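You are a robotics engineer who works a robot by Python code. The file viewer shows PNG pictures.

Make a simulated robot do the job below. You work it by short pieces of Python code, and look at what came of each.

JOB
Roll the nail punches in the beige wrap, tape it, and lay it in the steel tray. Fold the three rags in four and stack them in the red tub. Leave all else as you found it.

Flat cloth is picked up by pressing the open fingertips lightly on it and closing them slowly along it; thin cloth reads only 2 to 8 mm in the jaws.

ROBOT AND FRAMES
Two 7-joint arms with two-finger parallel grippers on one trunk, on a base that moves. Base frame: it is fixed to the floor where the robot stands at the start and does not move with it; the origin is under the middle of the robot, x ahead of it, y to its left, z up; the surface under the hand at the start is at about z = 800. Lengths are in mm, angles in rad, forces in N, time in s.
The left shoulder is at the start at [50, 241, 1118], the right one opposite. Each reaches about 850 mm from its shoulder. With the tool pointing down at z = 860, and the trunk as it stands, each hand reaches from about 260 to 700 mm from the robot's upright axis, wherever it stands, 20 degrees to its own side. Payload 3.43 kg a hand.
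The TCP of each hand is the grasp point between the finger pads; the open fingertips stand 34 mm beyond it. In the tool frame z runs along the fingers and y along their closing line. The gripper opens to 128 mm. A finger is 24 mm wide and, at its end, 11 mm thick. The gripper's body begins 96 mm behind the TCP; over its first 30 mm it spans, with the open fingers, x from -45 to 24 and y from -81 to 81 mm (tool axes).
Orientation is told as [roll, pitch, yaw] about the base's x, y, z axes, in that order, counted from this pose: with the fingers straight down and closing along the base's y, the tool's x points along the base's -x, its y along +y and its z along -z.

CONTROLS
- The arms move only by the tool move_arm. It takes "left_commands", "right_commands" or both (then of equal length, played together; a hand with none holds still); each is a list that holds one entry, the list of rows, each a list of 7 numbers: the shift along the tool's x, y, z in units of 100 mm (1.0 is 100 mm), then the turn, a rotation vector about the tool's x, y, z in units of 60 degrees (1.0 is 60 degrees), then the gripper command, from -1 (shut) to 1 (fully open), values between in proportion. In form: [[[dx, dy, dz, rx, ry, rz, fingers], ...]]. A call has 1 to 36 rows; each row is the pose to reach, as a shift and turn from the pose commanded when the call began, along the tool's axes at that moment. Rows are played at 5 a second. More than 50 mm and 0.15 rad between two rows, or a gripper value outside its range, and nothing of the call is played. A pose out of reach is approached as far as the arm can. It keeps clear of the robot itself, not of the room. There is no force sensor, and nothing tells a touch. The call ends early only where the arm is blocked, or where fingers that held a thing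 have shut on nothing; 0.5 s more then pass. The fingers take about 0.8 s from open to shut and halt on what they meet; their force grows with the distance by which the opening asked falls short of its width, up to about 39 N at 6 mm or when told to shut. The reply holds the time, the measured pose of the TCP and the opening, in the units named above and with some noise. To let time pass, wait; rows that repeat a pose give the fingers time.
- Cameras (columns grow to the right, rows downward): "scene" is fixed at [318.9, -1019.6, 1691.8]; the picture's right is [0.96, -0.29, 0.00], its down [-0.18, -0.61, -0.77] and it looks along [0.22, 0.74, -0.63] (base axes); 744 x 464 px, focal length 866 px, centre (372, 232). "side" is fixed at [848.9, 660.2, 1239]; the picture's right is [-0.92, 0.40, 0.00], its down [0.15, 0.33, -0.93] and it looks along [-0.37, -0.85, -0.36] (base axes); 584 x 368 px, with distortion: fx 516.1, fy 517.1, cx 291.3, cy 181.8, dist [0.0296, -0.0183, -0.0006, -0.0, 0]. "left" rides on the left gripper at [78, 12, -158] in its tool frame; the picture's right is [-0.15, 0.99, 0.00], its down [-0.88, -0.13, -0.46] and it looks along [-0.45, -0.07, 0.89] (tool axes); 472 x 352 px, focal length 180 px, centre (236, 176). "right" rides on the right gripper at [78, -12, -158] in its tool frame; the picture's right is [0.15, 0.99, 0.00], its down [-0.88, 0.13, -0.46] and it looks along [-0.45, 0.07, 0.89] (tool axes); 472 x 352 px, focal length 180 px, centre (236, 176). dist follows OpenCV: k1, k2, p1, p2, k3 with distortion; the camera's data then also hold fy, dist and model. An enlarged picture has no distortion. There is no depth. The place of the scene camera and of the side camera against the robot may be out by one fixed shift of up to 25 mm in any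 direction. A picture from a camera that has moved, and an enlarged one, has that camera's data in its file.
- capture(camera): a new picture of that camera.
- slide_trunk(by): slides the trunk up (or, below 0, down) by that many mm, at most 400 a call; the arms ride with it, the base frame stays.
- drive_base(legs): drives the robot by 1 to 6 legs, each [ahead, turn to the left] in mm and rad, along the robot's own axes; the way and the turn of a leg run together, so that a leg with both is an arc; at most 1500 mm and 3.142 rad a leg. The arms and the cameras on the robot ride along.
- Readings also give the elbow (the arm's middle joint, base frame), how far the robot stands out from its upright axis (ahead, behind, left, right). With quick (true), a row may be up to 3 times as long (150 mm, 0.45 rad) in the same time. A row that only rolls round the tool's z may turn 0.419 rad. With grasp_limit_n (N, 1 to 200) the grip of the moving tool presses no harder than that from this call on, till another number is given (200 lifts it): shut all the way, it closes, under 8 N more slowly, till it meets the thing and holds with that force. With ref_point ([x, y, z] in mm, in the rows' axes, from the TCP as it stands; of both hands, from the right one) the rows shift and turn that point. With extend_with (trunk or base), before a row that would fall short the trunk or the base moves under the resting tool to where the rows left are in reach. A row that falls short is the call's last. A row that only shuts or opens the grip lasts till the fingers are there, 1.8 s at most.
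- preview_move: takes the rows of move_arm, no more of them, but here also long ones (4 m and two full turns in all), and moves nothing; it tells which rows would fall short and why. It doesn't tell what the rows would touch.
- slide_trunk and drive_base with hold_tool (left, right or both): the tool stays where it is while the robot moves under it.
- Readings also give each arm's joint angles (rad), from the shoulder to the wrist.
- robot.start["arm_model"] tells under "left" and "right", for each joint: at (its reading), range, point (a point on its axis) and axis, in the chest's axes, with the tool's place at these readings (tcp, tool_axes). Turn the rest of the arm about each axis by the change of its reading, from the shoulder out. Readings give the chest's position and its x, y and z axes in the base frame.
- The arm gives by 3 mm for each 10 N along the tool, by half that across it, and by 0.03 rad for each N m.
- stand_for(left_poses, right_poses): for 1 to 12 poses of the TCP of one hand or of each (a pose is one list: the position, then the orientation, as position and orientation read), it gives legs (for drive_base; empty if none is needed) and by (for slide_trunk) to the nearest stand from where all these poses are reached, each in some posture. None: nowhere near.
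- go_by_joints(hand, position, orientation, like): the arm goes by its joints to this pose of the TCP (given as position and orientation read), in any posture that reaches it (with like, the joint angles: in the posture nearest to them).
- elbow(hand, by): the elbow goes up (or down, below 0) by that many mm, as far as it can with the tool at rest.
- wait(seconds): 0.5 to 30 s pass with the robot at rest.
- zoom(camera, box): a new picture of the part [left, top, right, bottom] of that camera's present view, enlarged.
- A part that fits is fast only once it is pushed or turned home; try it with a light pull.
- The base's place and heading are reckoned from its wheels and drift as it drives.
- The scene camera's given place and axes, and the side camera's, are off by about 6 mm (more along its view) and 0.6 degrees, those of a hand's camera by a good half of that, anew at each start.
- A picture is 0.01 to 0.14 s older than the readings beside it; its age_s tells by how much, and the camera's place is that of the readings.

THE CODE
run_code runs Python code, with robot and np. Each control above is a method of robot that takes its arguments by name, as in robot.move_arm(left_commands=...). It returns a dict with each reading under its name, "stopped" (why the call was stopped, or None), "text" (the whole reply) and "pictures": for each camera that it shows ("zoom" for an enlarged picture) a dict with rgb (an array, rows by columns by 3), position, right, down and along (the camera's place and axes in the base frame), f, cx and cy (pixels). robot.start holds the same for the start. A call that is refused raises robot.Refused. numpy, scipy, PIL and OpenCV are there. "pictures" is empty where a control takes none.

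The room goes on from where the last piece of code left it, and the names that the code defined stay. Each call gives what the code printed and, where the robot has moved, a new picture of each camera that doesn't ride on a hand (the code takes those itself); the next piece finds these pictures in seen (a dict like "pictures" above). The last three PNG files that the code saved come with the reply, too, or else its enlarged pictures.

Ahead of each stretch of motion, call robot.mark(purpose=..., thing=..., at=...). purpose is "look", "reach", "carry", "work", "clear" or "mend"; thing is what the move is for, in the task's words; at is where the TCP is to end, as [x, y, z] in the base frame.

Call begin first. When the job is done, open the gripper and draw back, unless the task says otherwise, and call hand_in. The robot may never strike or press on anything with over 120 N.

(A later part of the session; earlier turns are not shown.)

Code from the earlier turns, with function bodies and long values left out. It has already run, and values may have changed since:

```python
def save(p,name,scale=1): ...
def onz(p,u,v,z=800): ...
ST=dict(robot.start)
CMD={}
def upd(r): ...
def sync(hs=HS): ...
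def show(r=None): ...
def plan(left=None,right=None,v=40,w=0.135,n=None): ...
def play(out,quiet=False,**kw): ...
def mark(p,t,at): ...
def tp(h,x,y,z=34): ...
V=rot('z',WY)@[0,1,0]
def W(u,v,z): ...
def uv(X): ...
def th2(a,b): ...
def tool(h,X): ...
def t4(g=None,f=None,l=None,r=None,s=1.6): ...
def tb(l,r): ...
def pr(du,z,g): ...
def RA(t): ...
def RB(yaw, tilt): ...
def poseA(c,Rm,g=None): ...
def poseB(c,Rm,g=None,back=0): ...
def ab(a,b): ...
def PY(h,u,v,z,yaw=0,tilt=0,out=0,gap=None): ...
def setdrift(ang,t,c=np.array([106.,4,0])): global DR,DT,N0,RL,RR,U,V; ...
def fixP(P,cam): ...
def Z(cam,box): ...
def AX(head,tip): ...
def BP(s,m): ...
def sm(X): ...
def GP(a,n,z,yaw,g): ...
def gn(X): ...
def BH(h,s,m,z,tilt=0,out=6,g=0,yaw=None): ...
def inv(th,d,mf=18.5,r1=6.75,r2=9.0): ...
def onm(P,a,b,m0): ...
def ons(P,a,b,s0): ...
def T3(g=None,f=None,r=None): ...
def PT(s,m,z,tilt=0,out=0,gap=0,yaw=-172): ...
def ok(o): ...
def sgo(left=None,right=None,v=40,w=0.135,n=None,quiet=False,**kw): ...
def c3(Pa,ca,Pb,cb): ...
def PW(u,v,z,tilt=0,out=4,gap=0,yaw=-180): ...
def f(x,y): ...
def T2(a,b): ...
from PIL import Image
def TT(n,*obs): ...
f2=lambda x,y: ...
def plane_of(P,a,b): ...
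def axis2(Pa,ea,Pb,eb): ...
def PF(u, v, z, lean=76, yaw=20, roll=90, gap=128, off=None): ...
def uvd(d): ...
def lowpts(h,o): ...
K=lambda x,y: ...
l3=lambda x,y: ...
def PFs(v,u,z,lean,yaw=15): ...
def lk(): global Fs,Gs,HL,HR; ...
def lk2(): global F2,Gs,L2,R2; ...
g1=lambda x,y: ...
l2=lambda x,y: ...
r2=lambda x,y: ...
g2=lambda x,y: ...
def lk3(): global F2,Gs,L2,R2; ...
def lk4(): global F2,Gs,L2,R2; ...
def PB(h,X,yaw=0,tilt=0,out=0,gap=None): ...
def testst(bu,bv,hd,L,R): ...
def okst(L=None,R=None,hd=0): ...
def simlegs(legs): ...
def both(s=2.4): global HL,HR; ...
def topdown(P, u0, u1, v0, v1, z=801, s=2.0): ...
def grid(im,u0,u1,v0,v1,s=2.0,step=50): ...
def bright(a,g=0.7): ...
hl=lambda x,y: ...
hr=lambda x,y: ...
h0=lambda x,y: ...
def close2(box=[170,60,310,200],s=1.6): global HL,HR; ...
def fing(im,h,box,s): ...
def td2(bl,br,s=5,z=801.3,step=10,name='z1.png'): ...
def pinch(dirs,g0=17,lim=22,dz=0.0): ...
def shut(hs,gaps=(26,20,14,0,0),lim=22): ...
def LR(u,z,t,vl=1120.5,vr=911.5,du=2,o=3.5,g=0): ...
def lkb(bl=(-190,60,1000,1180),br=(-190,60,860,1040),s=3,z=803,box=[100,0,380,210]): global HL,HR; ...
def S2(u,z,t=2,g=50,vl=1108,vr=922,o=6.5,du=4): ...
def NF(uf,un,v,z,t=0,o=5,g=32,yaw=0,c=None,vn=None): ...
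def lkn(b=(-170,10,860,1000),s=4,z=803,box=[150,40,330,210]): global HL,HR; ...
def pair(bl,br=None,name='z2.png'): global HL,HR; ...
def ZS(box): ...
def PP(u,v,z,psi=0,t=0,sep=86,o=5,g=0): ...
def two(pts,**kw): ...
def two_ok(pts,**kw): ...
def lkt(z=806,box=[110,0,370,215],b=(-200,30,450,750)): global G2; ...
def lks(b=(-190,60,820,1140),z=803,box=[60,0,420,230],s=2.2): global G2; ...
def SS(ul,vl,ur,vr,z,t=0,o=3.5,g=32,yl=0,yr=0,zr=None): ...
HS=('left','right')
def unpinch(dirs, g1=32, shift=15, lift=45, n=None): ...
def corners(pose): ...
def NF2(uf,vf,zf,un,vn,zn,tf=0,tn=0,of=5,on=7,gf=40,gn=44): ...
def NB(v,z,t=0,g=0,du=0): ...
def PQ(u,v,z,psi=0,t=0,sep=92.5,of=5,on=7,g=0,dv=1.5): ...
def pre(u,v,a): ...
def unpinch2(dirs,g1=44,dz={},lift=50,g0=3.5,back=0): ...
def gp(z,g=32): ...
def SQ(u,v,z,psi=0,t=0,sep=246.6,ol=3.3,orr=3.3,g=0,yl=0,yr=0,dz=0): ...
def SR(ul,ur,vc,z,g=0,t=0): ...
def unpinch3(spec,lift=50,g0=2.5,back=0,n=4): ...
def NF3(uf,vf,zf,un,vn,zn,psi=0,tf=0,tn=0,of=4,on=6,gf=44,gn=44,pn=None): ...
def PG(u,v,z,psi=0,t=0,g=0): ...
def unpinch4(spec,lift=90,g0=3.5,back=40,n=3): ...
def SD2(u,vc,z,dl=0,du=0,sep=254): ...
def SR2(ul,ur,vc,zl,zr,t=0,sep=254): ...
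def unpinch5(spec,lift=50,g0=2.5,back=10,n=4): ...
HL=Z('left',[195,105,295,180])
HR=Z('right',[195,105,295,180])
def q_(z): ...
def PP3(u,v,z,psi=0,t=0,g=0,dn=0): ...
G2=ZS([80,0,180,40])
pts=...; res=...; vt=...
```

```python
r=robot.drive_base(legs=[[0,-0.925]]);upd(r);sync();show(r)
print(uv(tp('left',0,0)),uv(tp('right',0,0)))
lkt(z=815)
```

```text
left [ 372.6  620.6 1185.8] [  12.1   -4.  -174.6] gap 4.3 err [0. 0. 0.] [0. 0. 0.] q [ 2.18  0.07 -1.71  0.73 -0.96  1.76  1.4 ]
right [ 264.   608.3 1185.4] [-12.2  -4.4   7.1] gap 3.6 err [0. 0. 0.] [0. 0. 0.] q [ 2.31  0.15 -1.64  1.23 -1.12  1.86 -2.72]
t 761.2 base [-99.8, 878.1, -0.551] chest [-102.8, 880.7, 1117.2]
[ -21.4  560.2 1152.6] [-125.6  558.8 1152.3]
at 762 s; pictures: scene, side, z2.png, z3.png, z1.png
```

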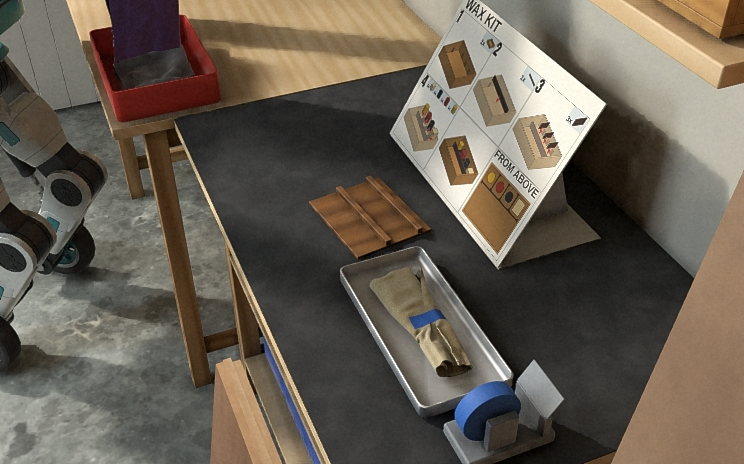

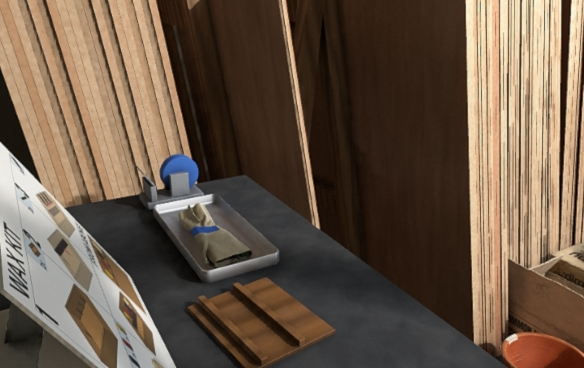

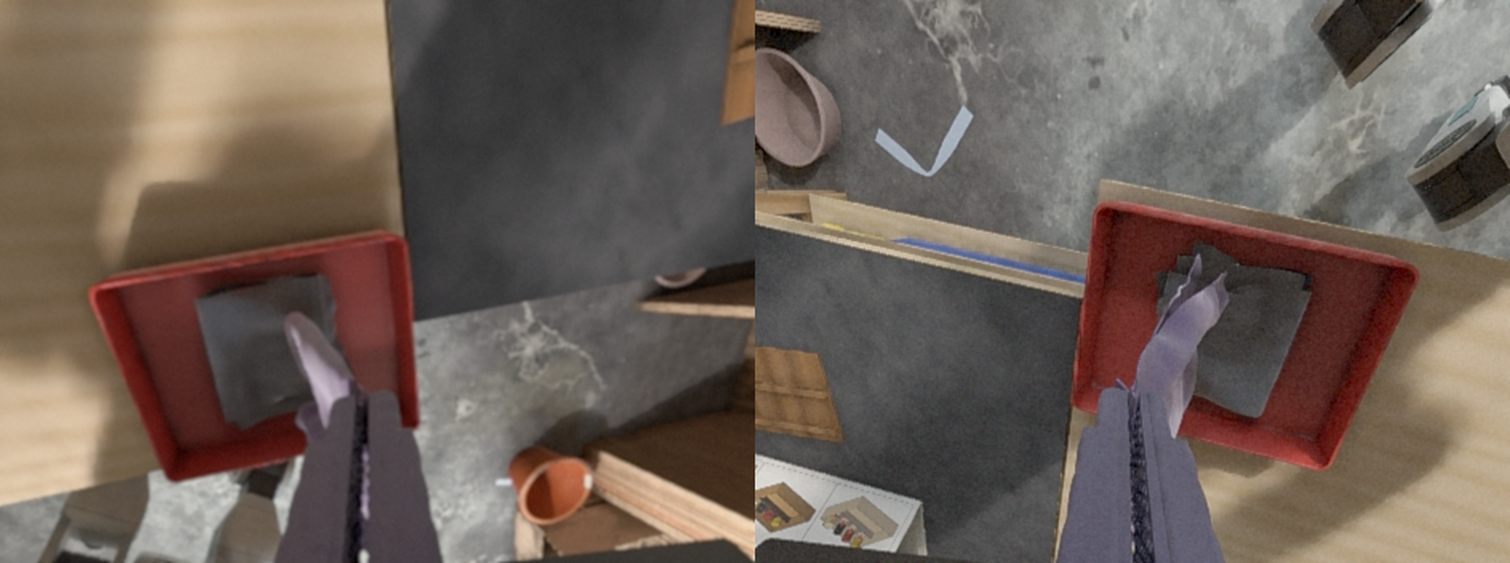

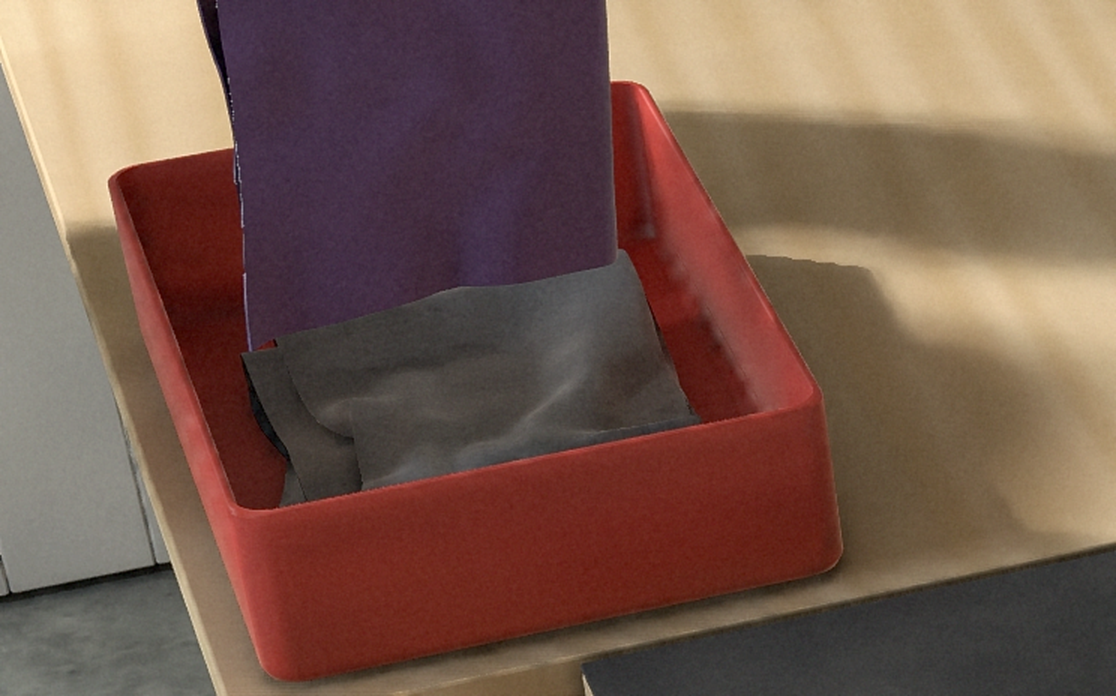

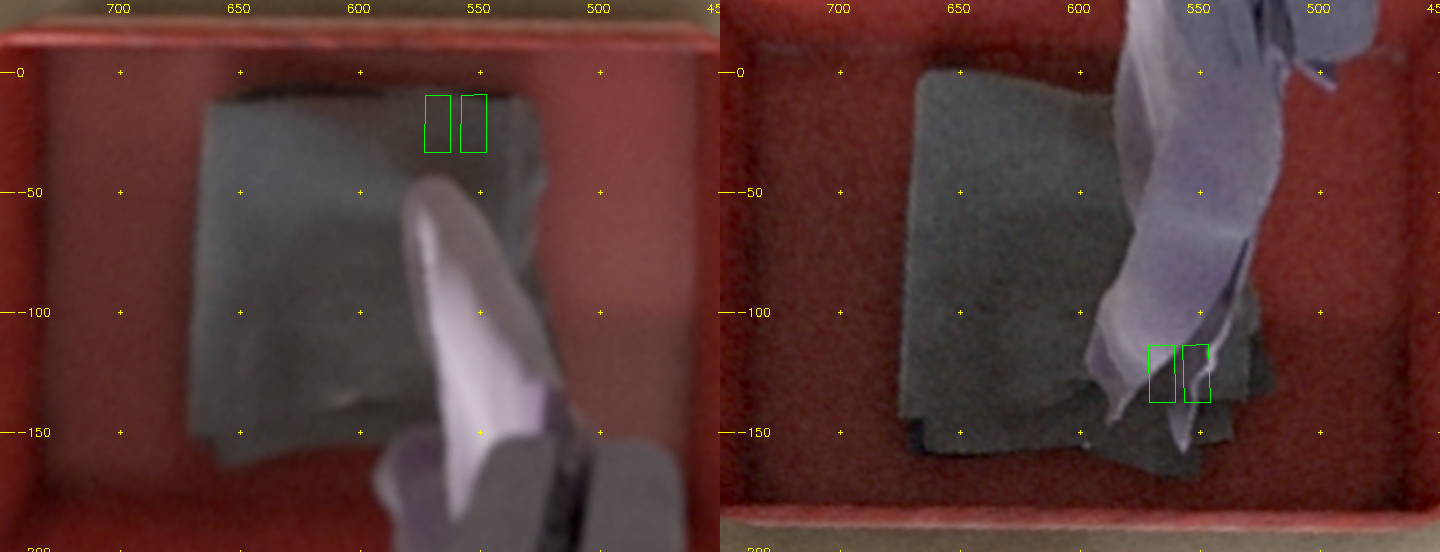

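```python
s=472/755
TT('inner corner',(G2,249/1.5,350/1.5),(HR,(1199-755)*s,253*s))
TT('fold corner',(G2,615/1.5,262/1.5),(HL,291*s,315*s))
for n,(x,y) in dict(fl=(90,290),fr=(402,234),nl=(170,481),nr=(421,425)).items(): print('L',n,uv(onz(HL,x*s,y*s,863.5)))
for n,(x,y) in dict(nr=(1100-755,203),nl=(1420-755,266),fr=(1072-755,410),fl=(1328-755,470)).items(): print('R',n,uv(onz(HR,x*s,y*s,863.5)))
```

```text
inner corner [-164.   560.1  872. ] [1.4, 1.4]
fold corner [-29.4 573.4 873.8] [3.4, 3.4]
L fl [ 18.1 740.2 863.5]
L fr [ 18.7 455.7 863.5]
L nl [-183.5  741.   863.5]
L nr [-185.2  453.5  863.5]
R nr [-189.1  461.6  863.5]
R nl [-188.   744.6  863.5]
R fr [ 22.8 456.6 863.5]
R fl [ 19.9 746.  863.5]
at 762 s; pictures: none, as the robot has not moved
```

```python
uc=-68
pts=[PP3(uc-2,502,1122,0.5,22),PP3(uc,480,1089,0.5,25),PP3(uc,520,1077,0.5,23),PP3(uc,556,1070,0.5,19),PP3(uc,586,1048,0.5,15),PP3(uc,650,990,0.5,9),PP3(uc-1,696,938,0.5,4)]
vv=[24,16,16,18,20,24,22]
res=two_ok(pts,v=vv);print(res)
if res[1][0]:
    mark('work','purple rag',pts[-1][1][0])
    two(pts,v=vv)
    lkt(z=816)
```

```text
(21, (True, 'every row is in reach'))
left [363.6 752.8 971.1] [   4.2   -4.  -173.9] gap 4.3 err [-0.4  0.3 -0.7] [-0.2  0.   0.2] q [ 2.03  0.6  -1.91  1.7  -1.14  1.39  1.66]
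right [255.2 740.  972. ] [-4.  -4.6  6.6] gap 3.2 err [-0.1  0.6  0.2] [ 0.  -0.1  0. ] q [ 2.01  0.02 -1.73  1.65 -1.24  1.41 -2.23]
t 767.4 base [-99.8, 878.1, -0.551] chest [-102.8, 880.9, 1117.4]
at 768 s; pictures: scene, side, z2.png, z3.png, z1.png
```

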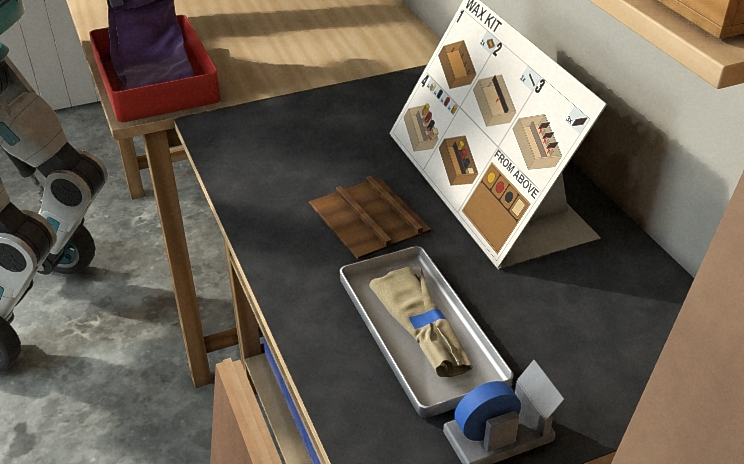

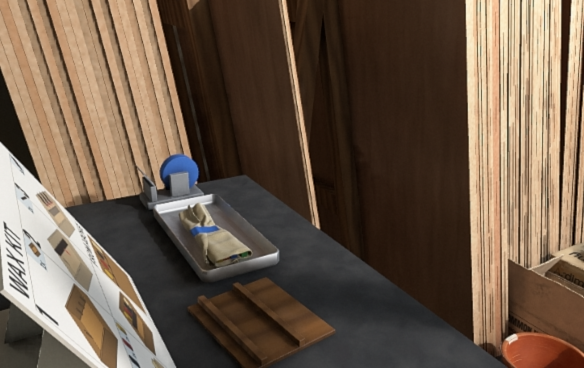

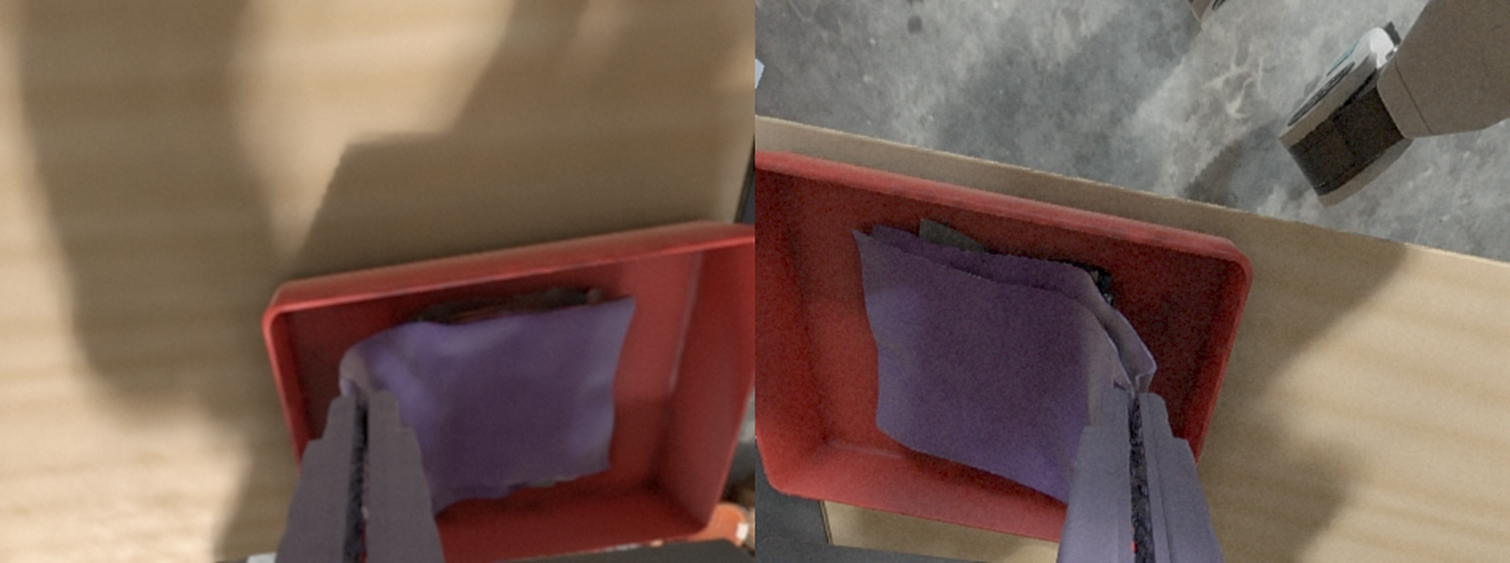

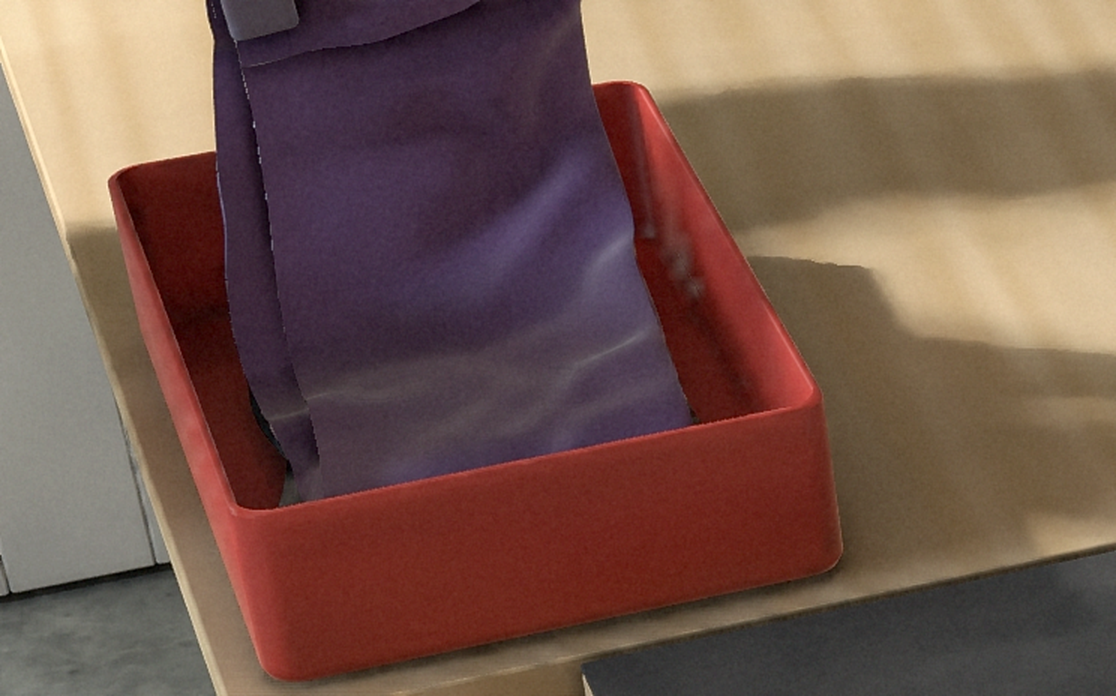

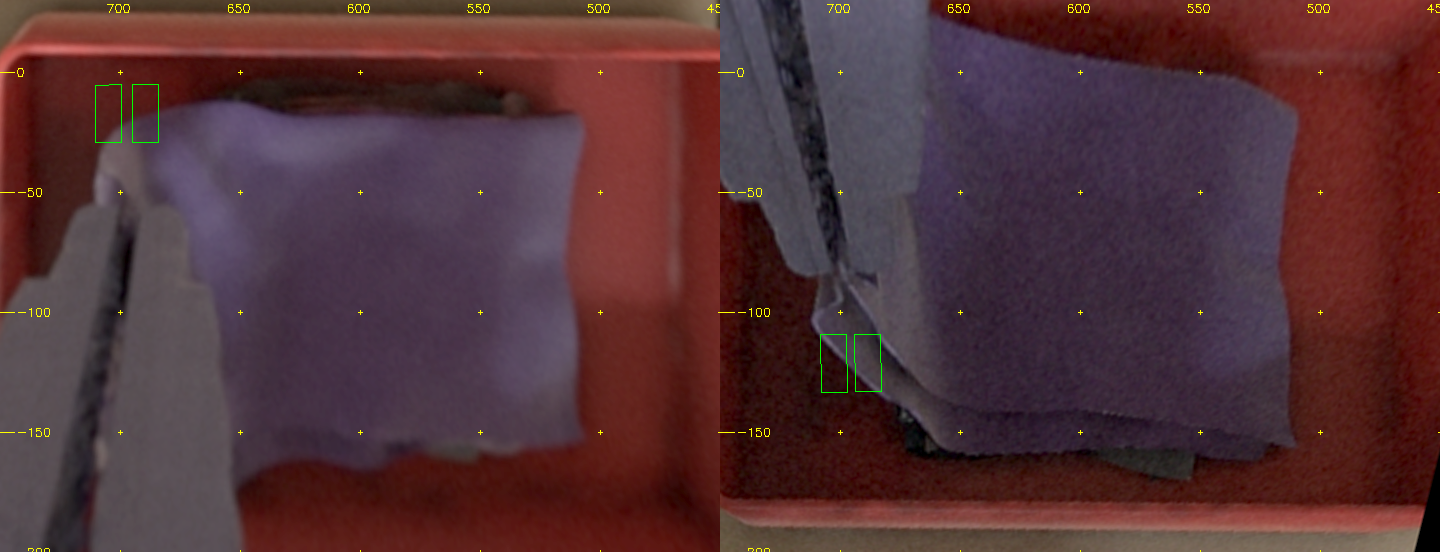

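```python
x0=506
pts=[PP3(-71,x0+135,934,0.5,2),PP3(-75,x0+74,900,0.5,0),PP3(-79,x0+33,858,0.5,0),PP3(-80,x0+22,834,0.5,0),PP3(-80,x0+21,822,0.5,0)]
vv=[20,22,20,12,7]
res=two_ok(pts,v=vv);print(res)
if res[1][0]:
    mark('work','purple rag',pts[-1][1][0])
    two(pts,v=vv)
    lkt(z=820)
```

```text
(15, (True, 'every row is in reach'))
left [370.3 580.7 856. ] [   0.3   -3.9 -173.9] gap 4.0 err [ 0.1 -0.2  0.1] [-0.3 -0.1 -0.1] q [ 1.68 -0.05 -1.94  0.83 -1.17  1.38  1.47]
right [262.  567.7 856. ] [ 0.1 -4.6  6.2] gap 3.2 err [ 0.6 -0.1  0.1] [ 0.1 -0.1 -0. ] q [ 1.77  0.42 -1.91  1.67 -1.45  1.24 -2.59]
t 771.0 base [-99.7, 878.1, -0.551] chest [-102.8, 880.8, 1116.9]
at 771 s; pictures: scene, side, z2.png, z3.png, z1.png
```

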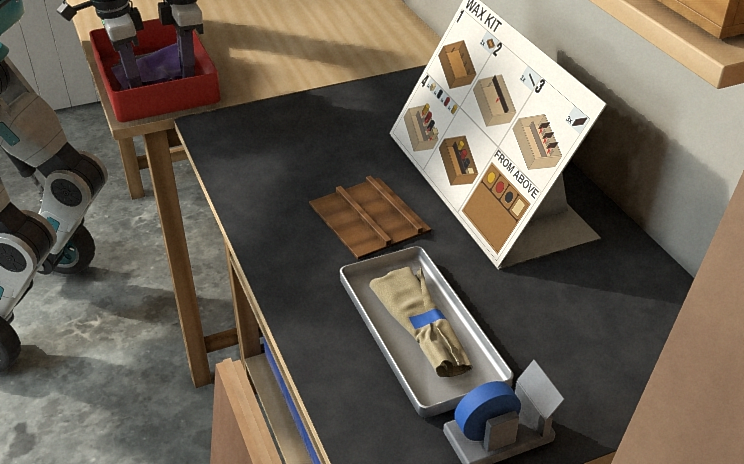

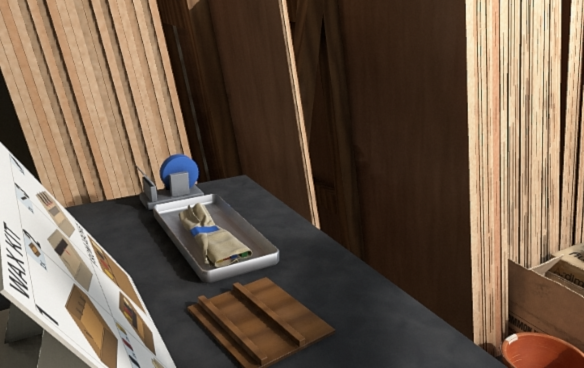

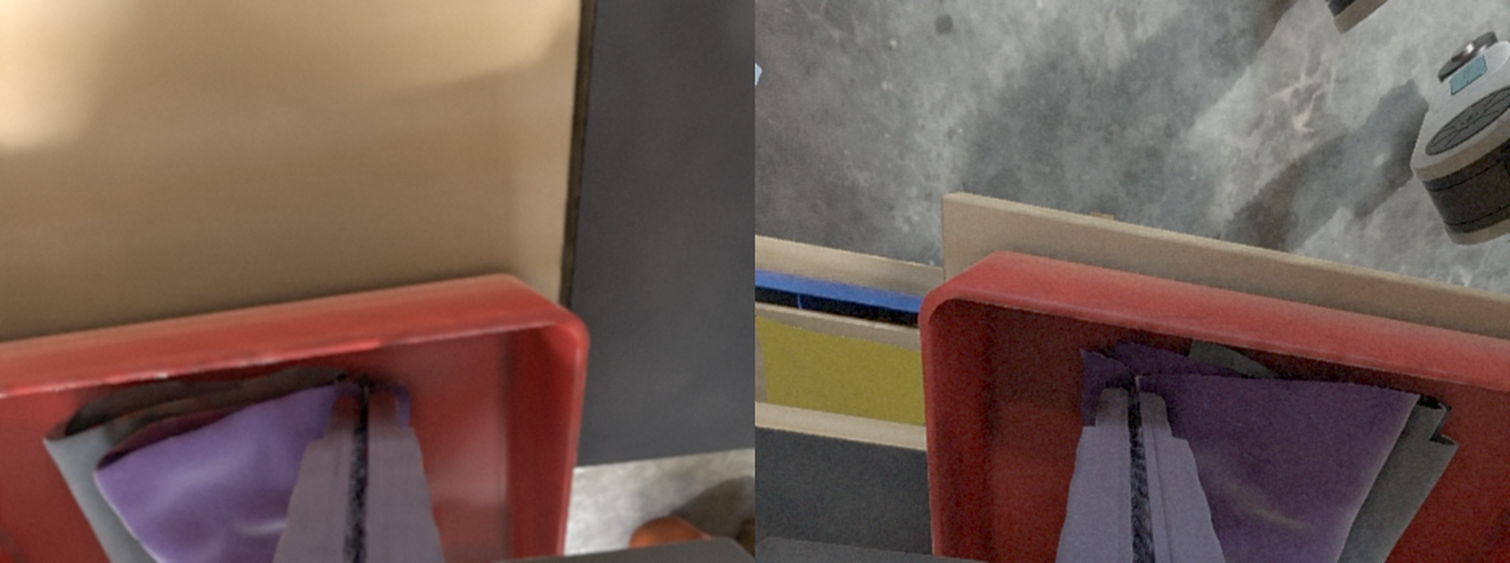

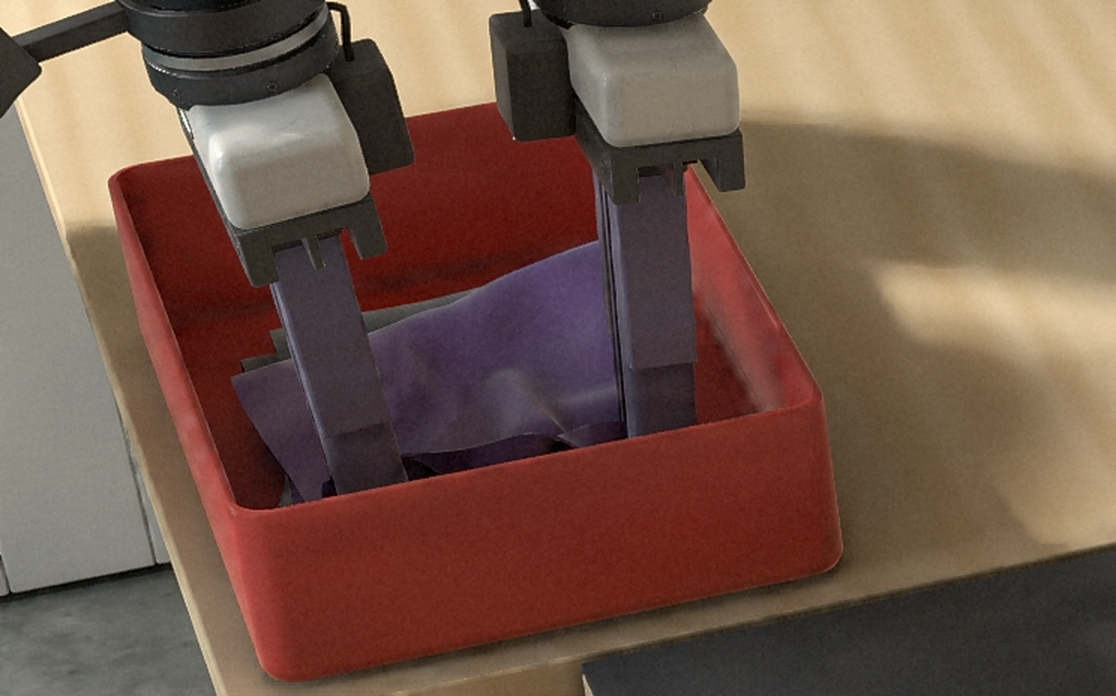

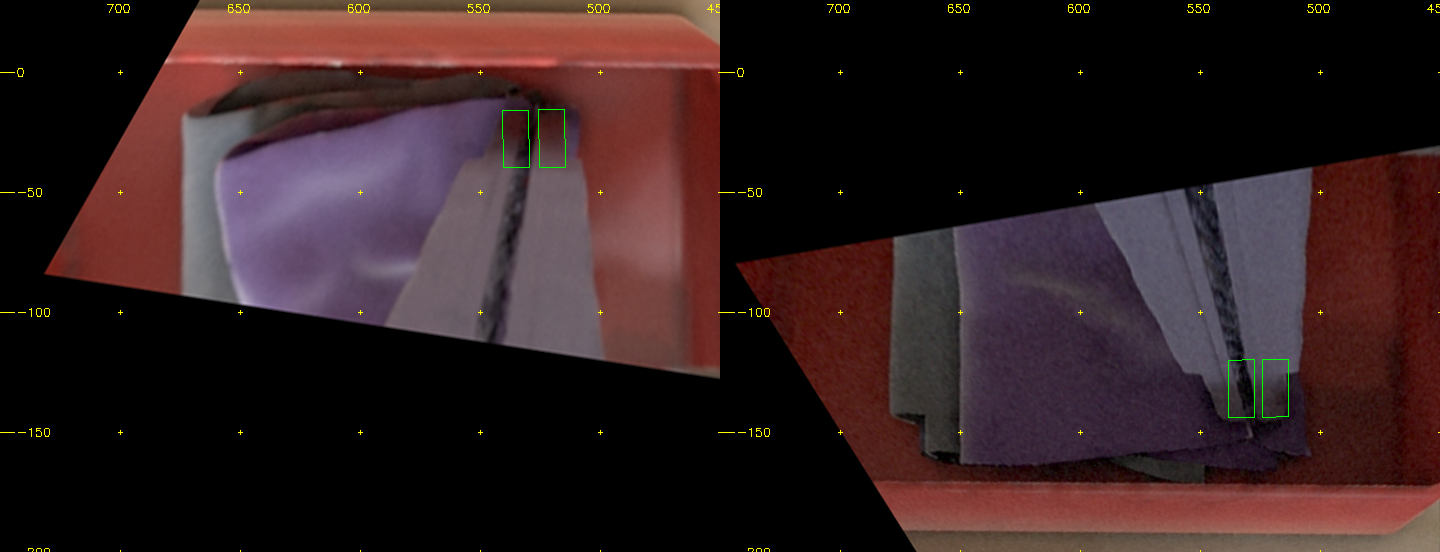

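```python
mark('clear','purple rag',CMD['right'][0]+[0,0,100])
unpinch4({'left':(-V,28,-6),'right':(-V,28,-6)},lift=110,back=70)
lkt(z=822)
G2=ZS([100,35,200,100]);save(dict(rgb=bright(G2['rgb'],.55)),'z3.png',1.6)
```

```text
left [363.8 638.5 959.7] [   0.2   -3.7 -173.8] gap 28.1 err [-0.6  0.1 -0.2] [-0.1 -0.3  0. ] q [ 1.92  0.18 -1.89  1.19 -1.09  1.47  1.58]
right [255.7 625.  959.4] [-0.1 -4.7  6.2] gap 28.1 err [ 0.  -0.2 -0.5] [-0.1 -0.2 -0.1] q [ 1.96  0.34 -1.79  1.71 -1.27  1.38 -2.48]
t 774.8 base [-99.8, 878.1, -0.551] chest [-102.6, 880.5, 1117.8]
at 775 s; pictures: scene, side, z2.png, z1.png, z3.png
```

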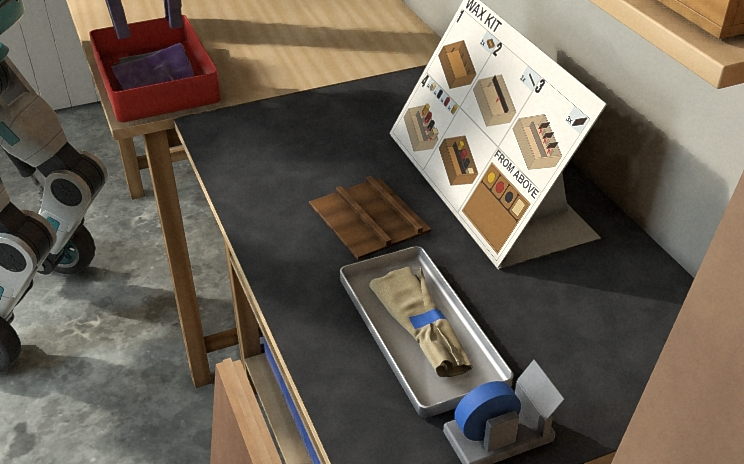

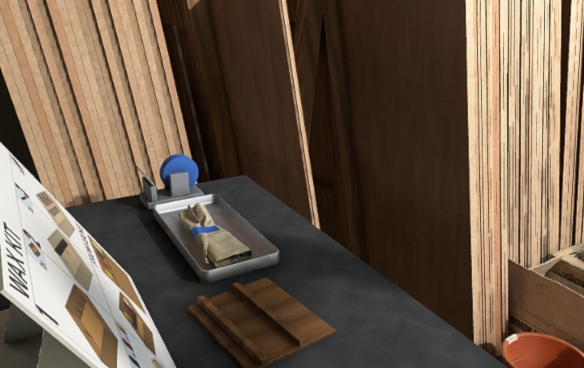

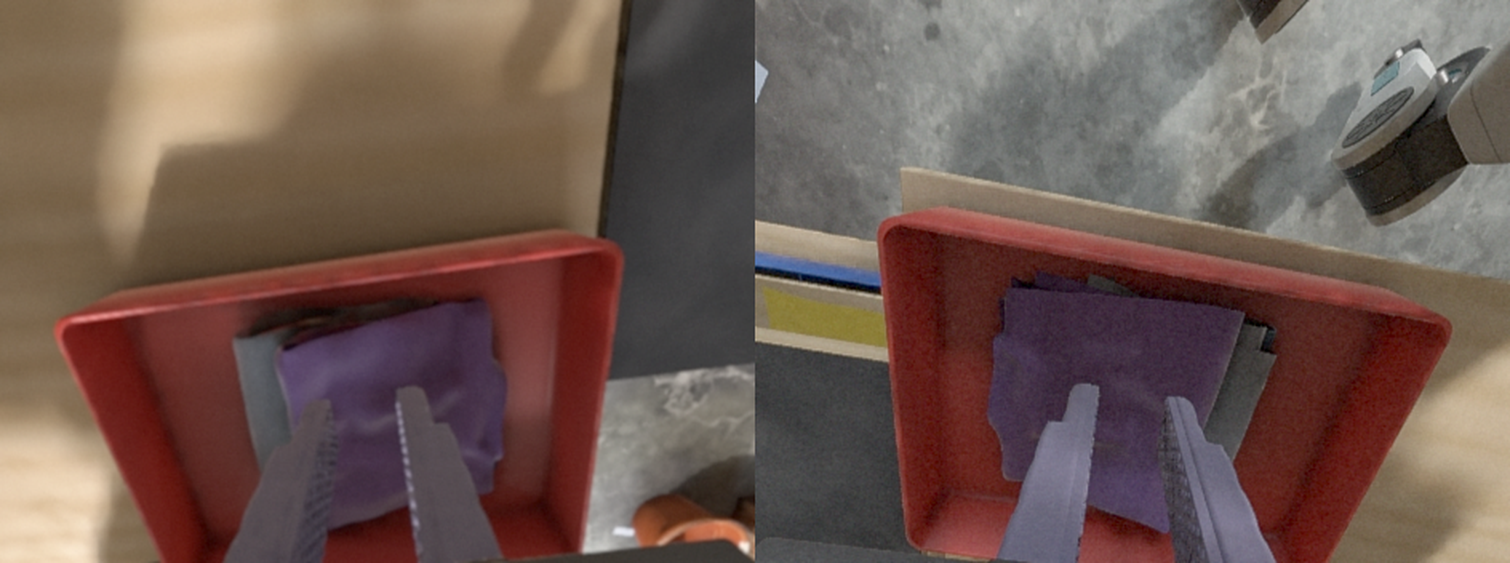

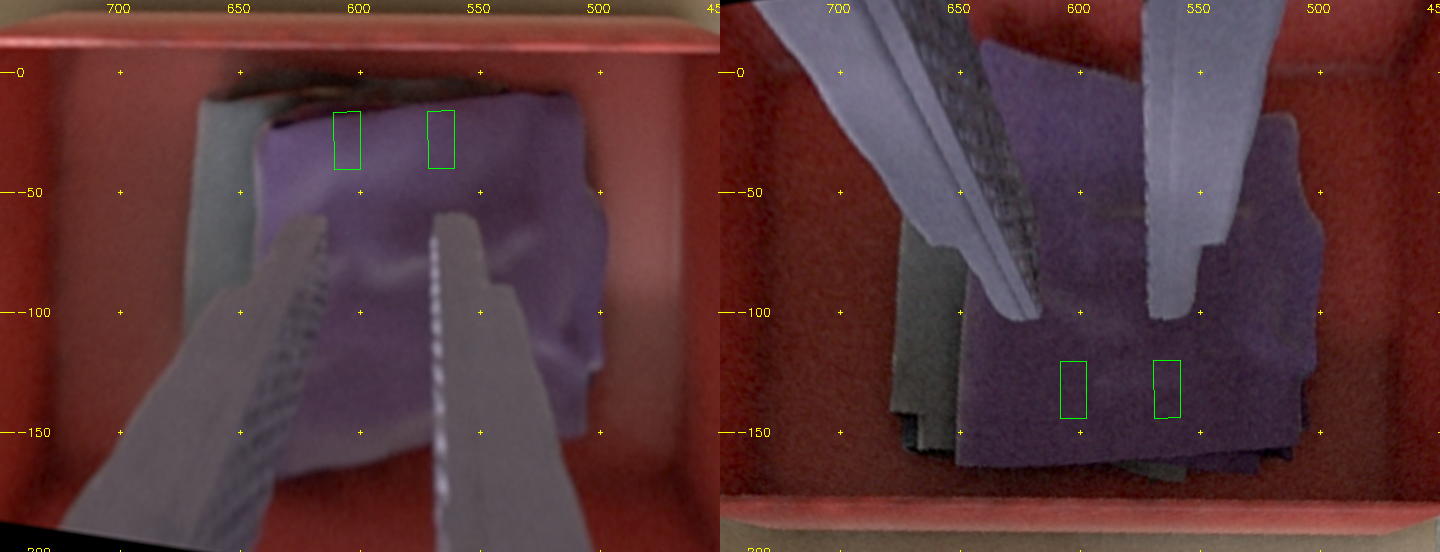

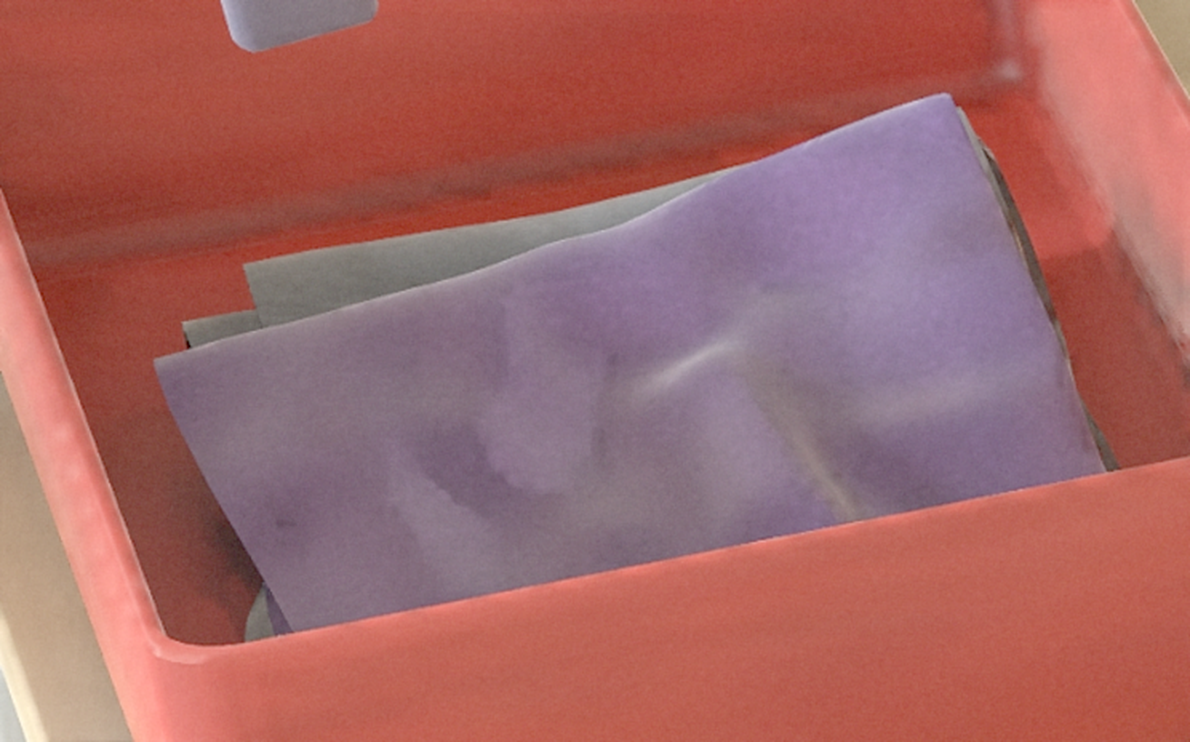

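```python
s=472/755
TT('far fold top',(G2,948/1.6,95/1.6),(HL,277*s,352*s),(HR,(1168-755)*s,530*s))
TT('near fold top',(G2,155/1.6,360/1.6),(HR,(1245-755)*s,311*s))
TT('grey near fold',(G2,245/1.6,264/1.6),(HR,(1277-755)*s,353*s))
HL=Z('left',[180,100,300,205]);HR=Z('right',[180,95,300,210])
Image.fromarray(np.hstack([bright(HL['rgb'],.65),bright(HR['rgb'],.5)])).resize((1699,634),Image.LANCZOS).save('z2.png')
```

```text
far fold top [-14.  634.1 851. ] [1.0, 1.2, 0.3]
near fold top [-162.9  652.8  817.5] [0.7, 0.7]
grey near fold [-141.1  680.   819.2] [0.8, 0.8]
at 775 s; pictures: z2.png
```

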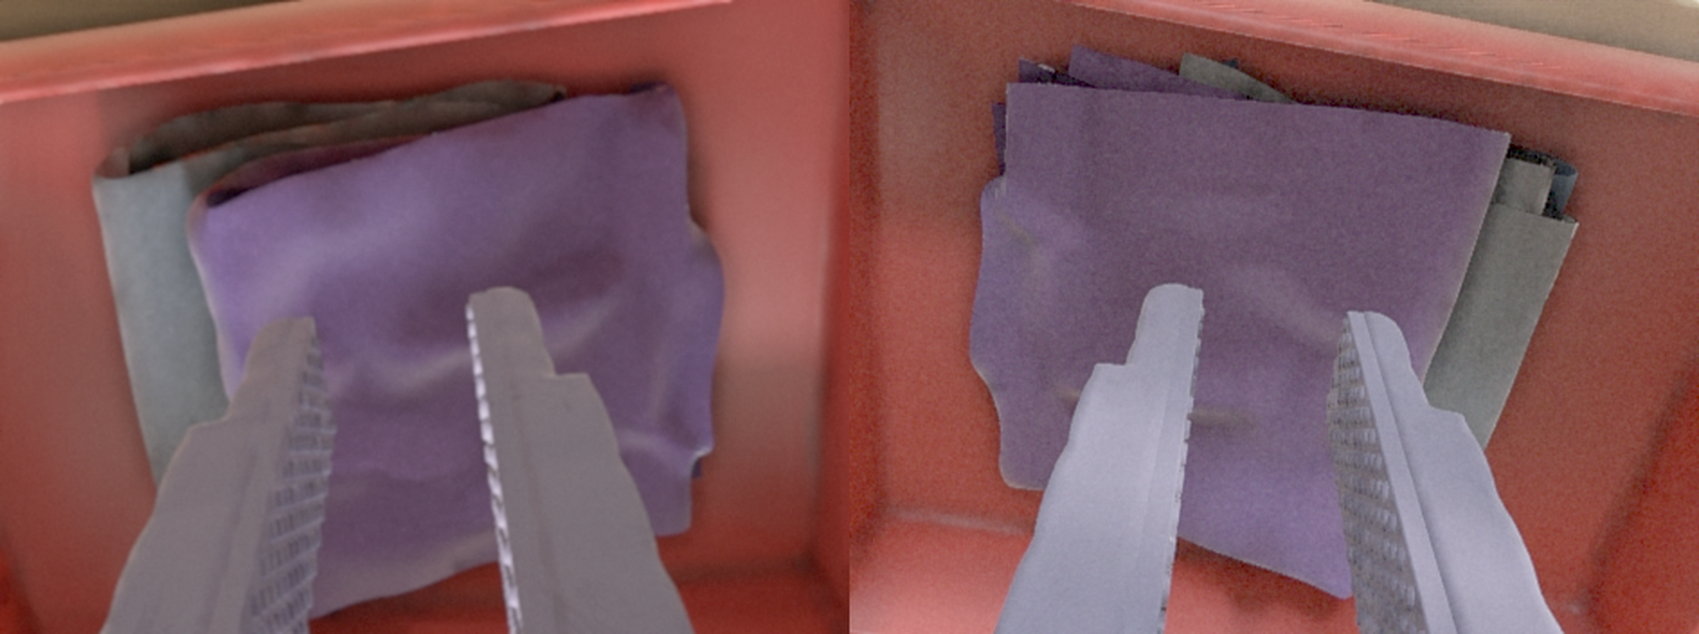

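```python
def pz(zf,zn): return PY('left',-27,637,zf,90.5,0,-4,14),PY('right',-125,640,zn,90.5,0,-4.5,14)
pts=[pz(872,862),pz(840,835),pz(823,819)]
res=two_ok(pts,v=[30,14,8]);print(res)
mark('work','rags',pts[-1][0][0])
two(pts,v=[30,14,8])
close2([170,70,310,210])
```

```text
(9, (True, 'every row is in reach'))
left [360.3 689.3 857.1] [   0.    -4.  -173.8] gap 14.0 err [ 0.2 -0.1  0.2] [-0.  0. -0.] q [ 1.8   0.34 -1.99  1.45 -1.23  1.26  1.66]
right [257.6 682.1 853.7] [ 0.  -4.7  6.2] gap 14.0 err [0.3 0.1 0.8] [ 0.  -0.2 -0. ] q [ 1.8   0.17 -1.91  1.72 -1.45  1.19 -2.3 ]
t 777.1 base [-99.8, 878.1, -0.551] chest [-103.0, 880.9, 1116.7]
at 777 s; pictures: scene, side, z3.png
```

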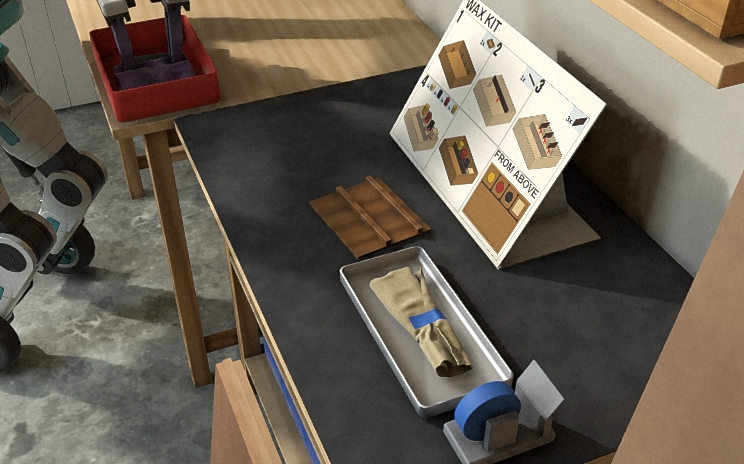

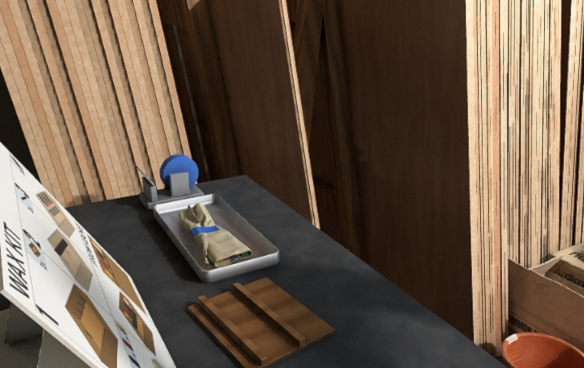

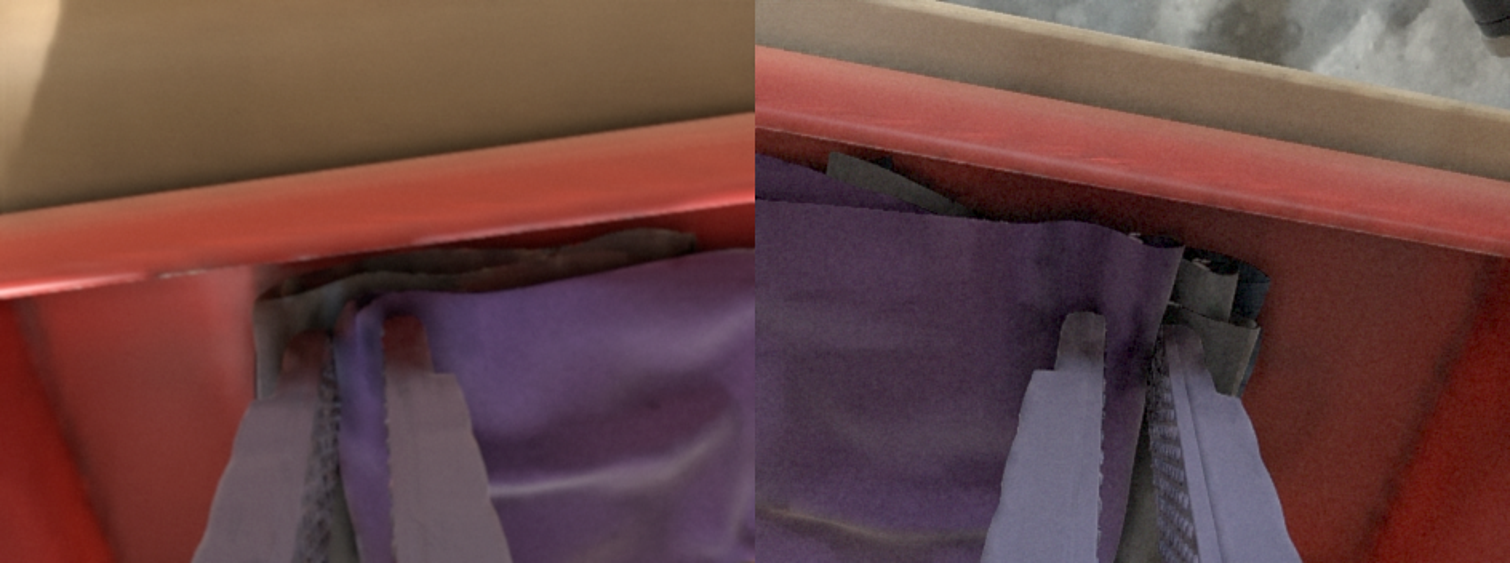

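```python
def pu(zf,zn,g,v=0): return PY('left',-27,637+v,zf,90.5,0,-4,g),PY('right',-125,640+v,zn,90.5,0,-4.5,g)
two([pu(818.5,818.5,14)],v=5)
pts=[pu(845,845,14),pu(900,900,30,-5),pu(965,965,70,-25)]
mark('clear','rags',pts[-1][0][0])
two(pts,v=[14,28,30])
lkt(z=822)
G2=ZS([100,35,200,100]);save(dict(rgb=bright(G2['rgb'],.55)),'z3.png',1.6)
```

```text
left [360.1 689.2 852.5] [   0.    -4.1 -173.8] gap 14.0 err [ 0.  -0.2  0.1] [-0.   0.1 -0. ] q [ 1.79  0.34 -1.99  1.45 -1.23  1.25  1.66]
right [257.5 682.  853.4] [ 0.  -4.7  6.2] gap 14.0 err [ 0.2 -0.   1. ] [ 0.  -0.2 -0. ] q [ 1.8   0.17 -1.91  1.72 -1.45  1.19 -2.3 ]
t 777.8 base [-99.8, 878.1, -0.551] chest [-102.9, 880.9, 1116.7]
left [362.7 664.8 999.3] [   0.2   -4.  -173.8] gap 69.8 err [0.1 0.3 0.4] [-0.2 -0.   0. ] q [ 2.    0.26 -1.87  1.27 -1.05  1.52  1.6 ]
right [260.  656.6 999.3] [ 0.3 -4.4  6.2] gap 70.2 err [ 0.2 -0.5  0.4] [ 0.3  0.1 -0. ] q [ 2.    0.26 -1.71  1.64 -1.2   1.46 -2.45]
t 779.7 base [-99.8, 878.1, -0.551] chest [-102.6, 881.0, 1117.4]
at 780 s; pictures: scene, side, z2.png, z1.png, z3.png
```

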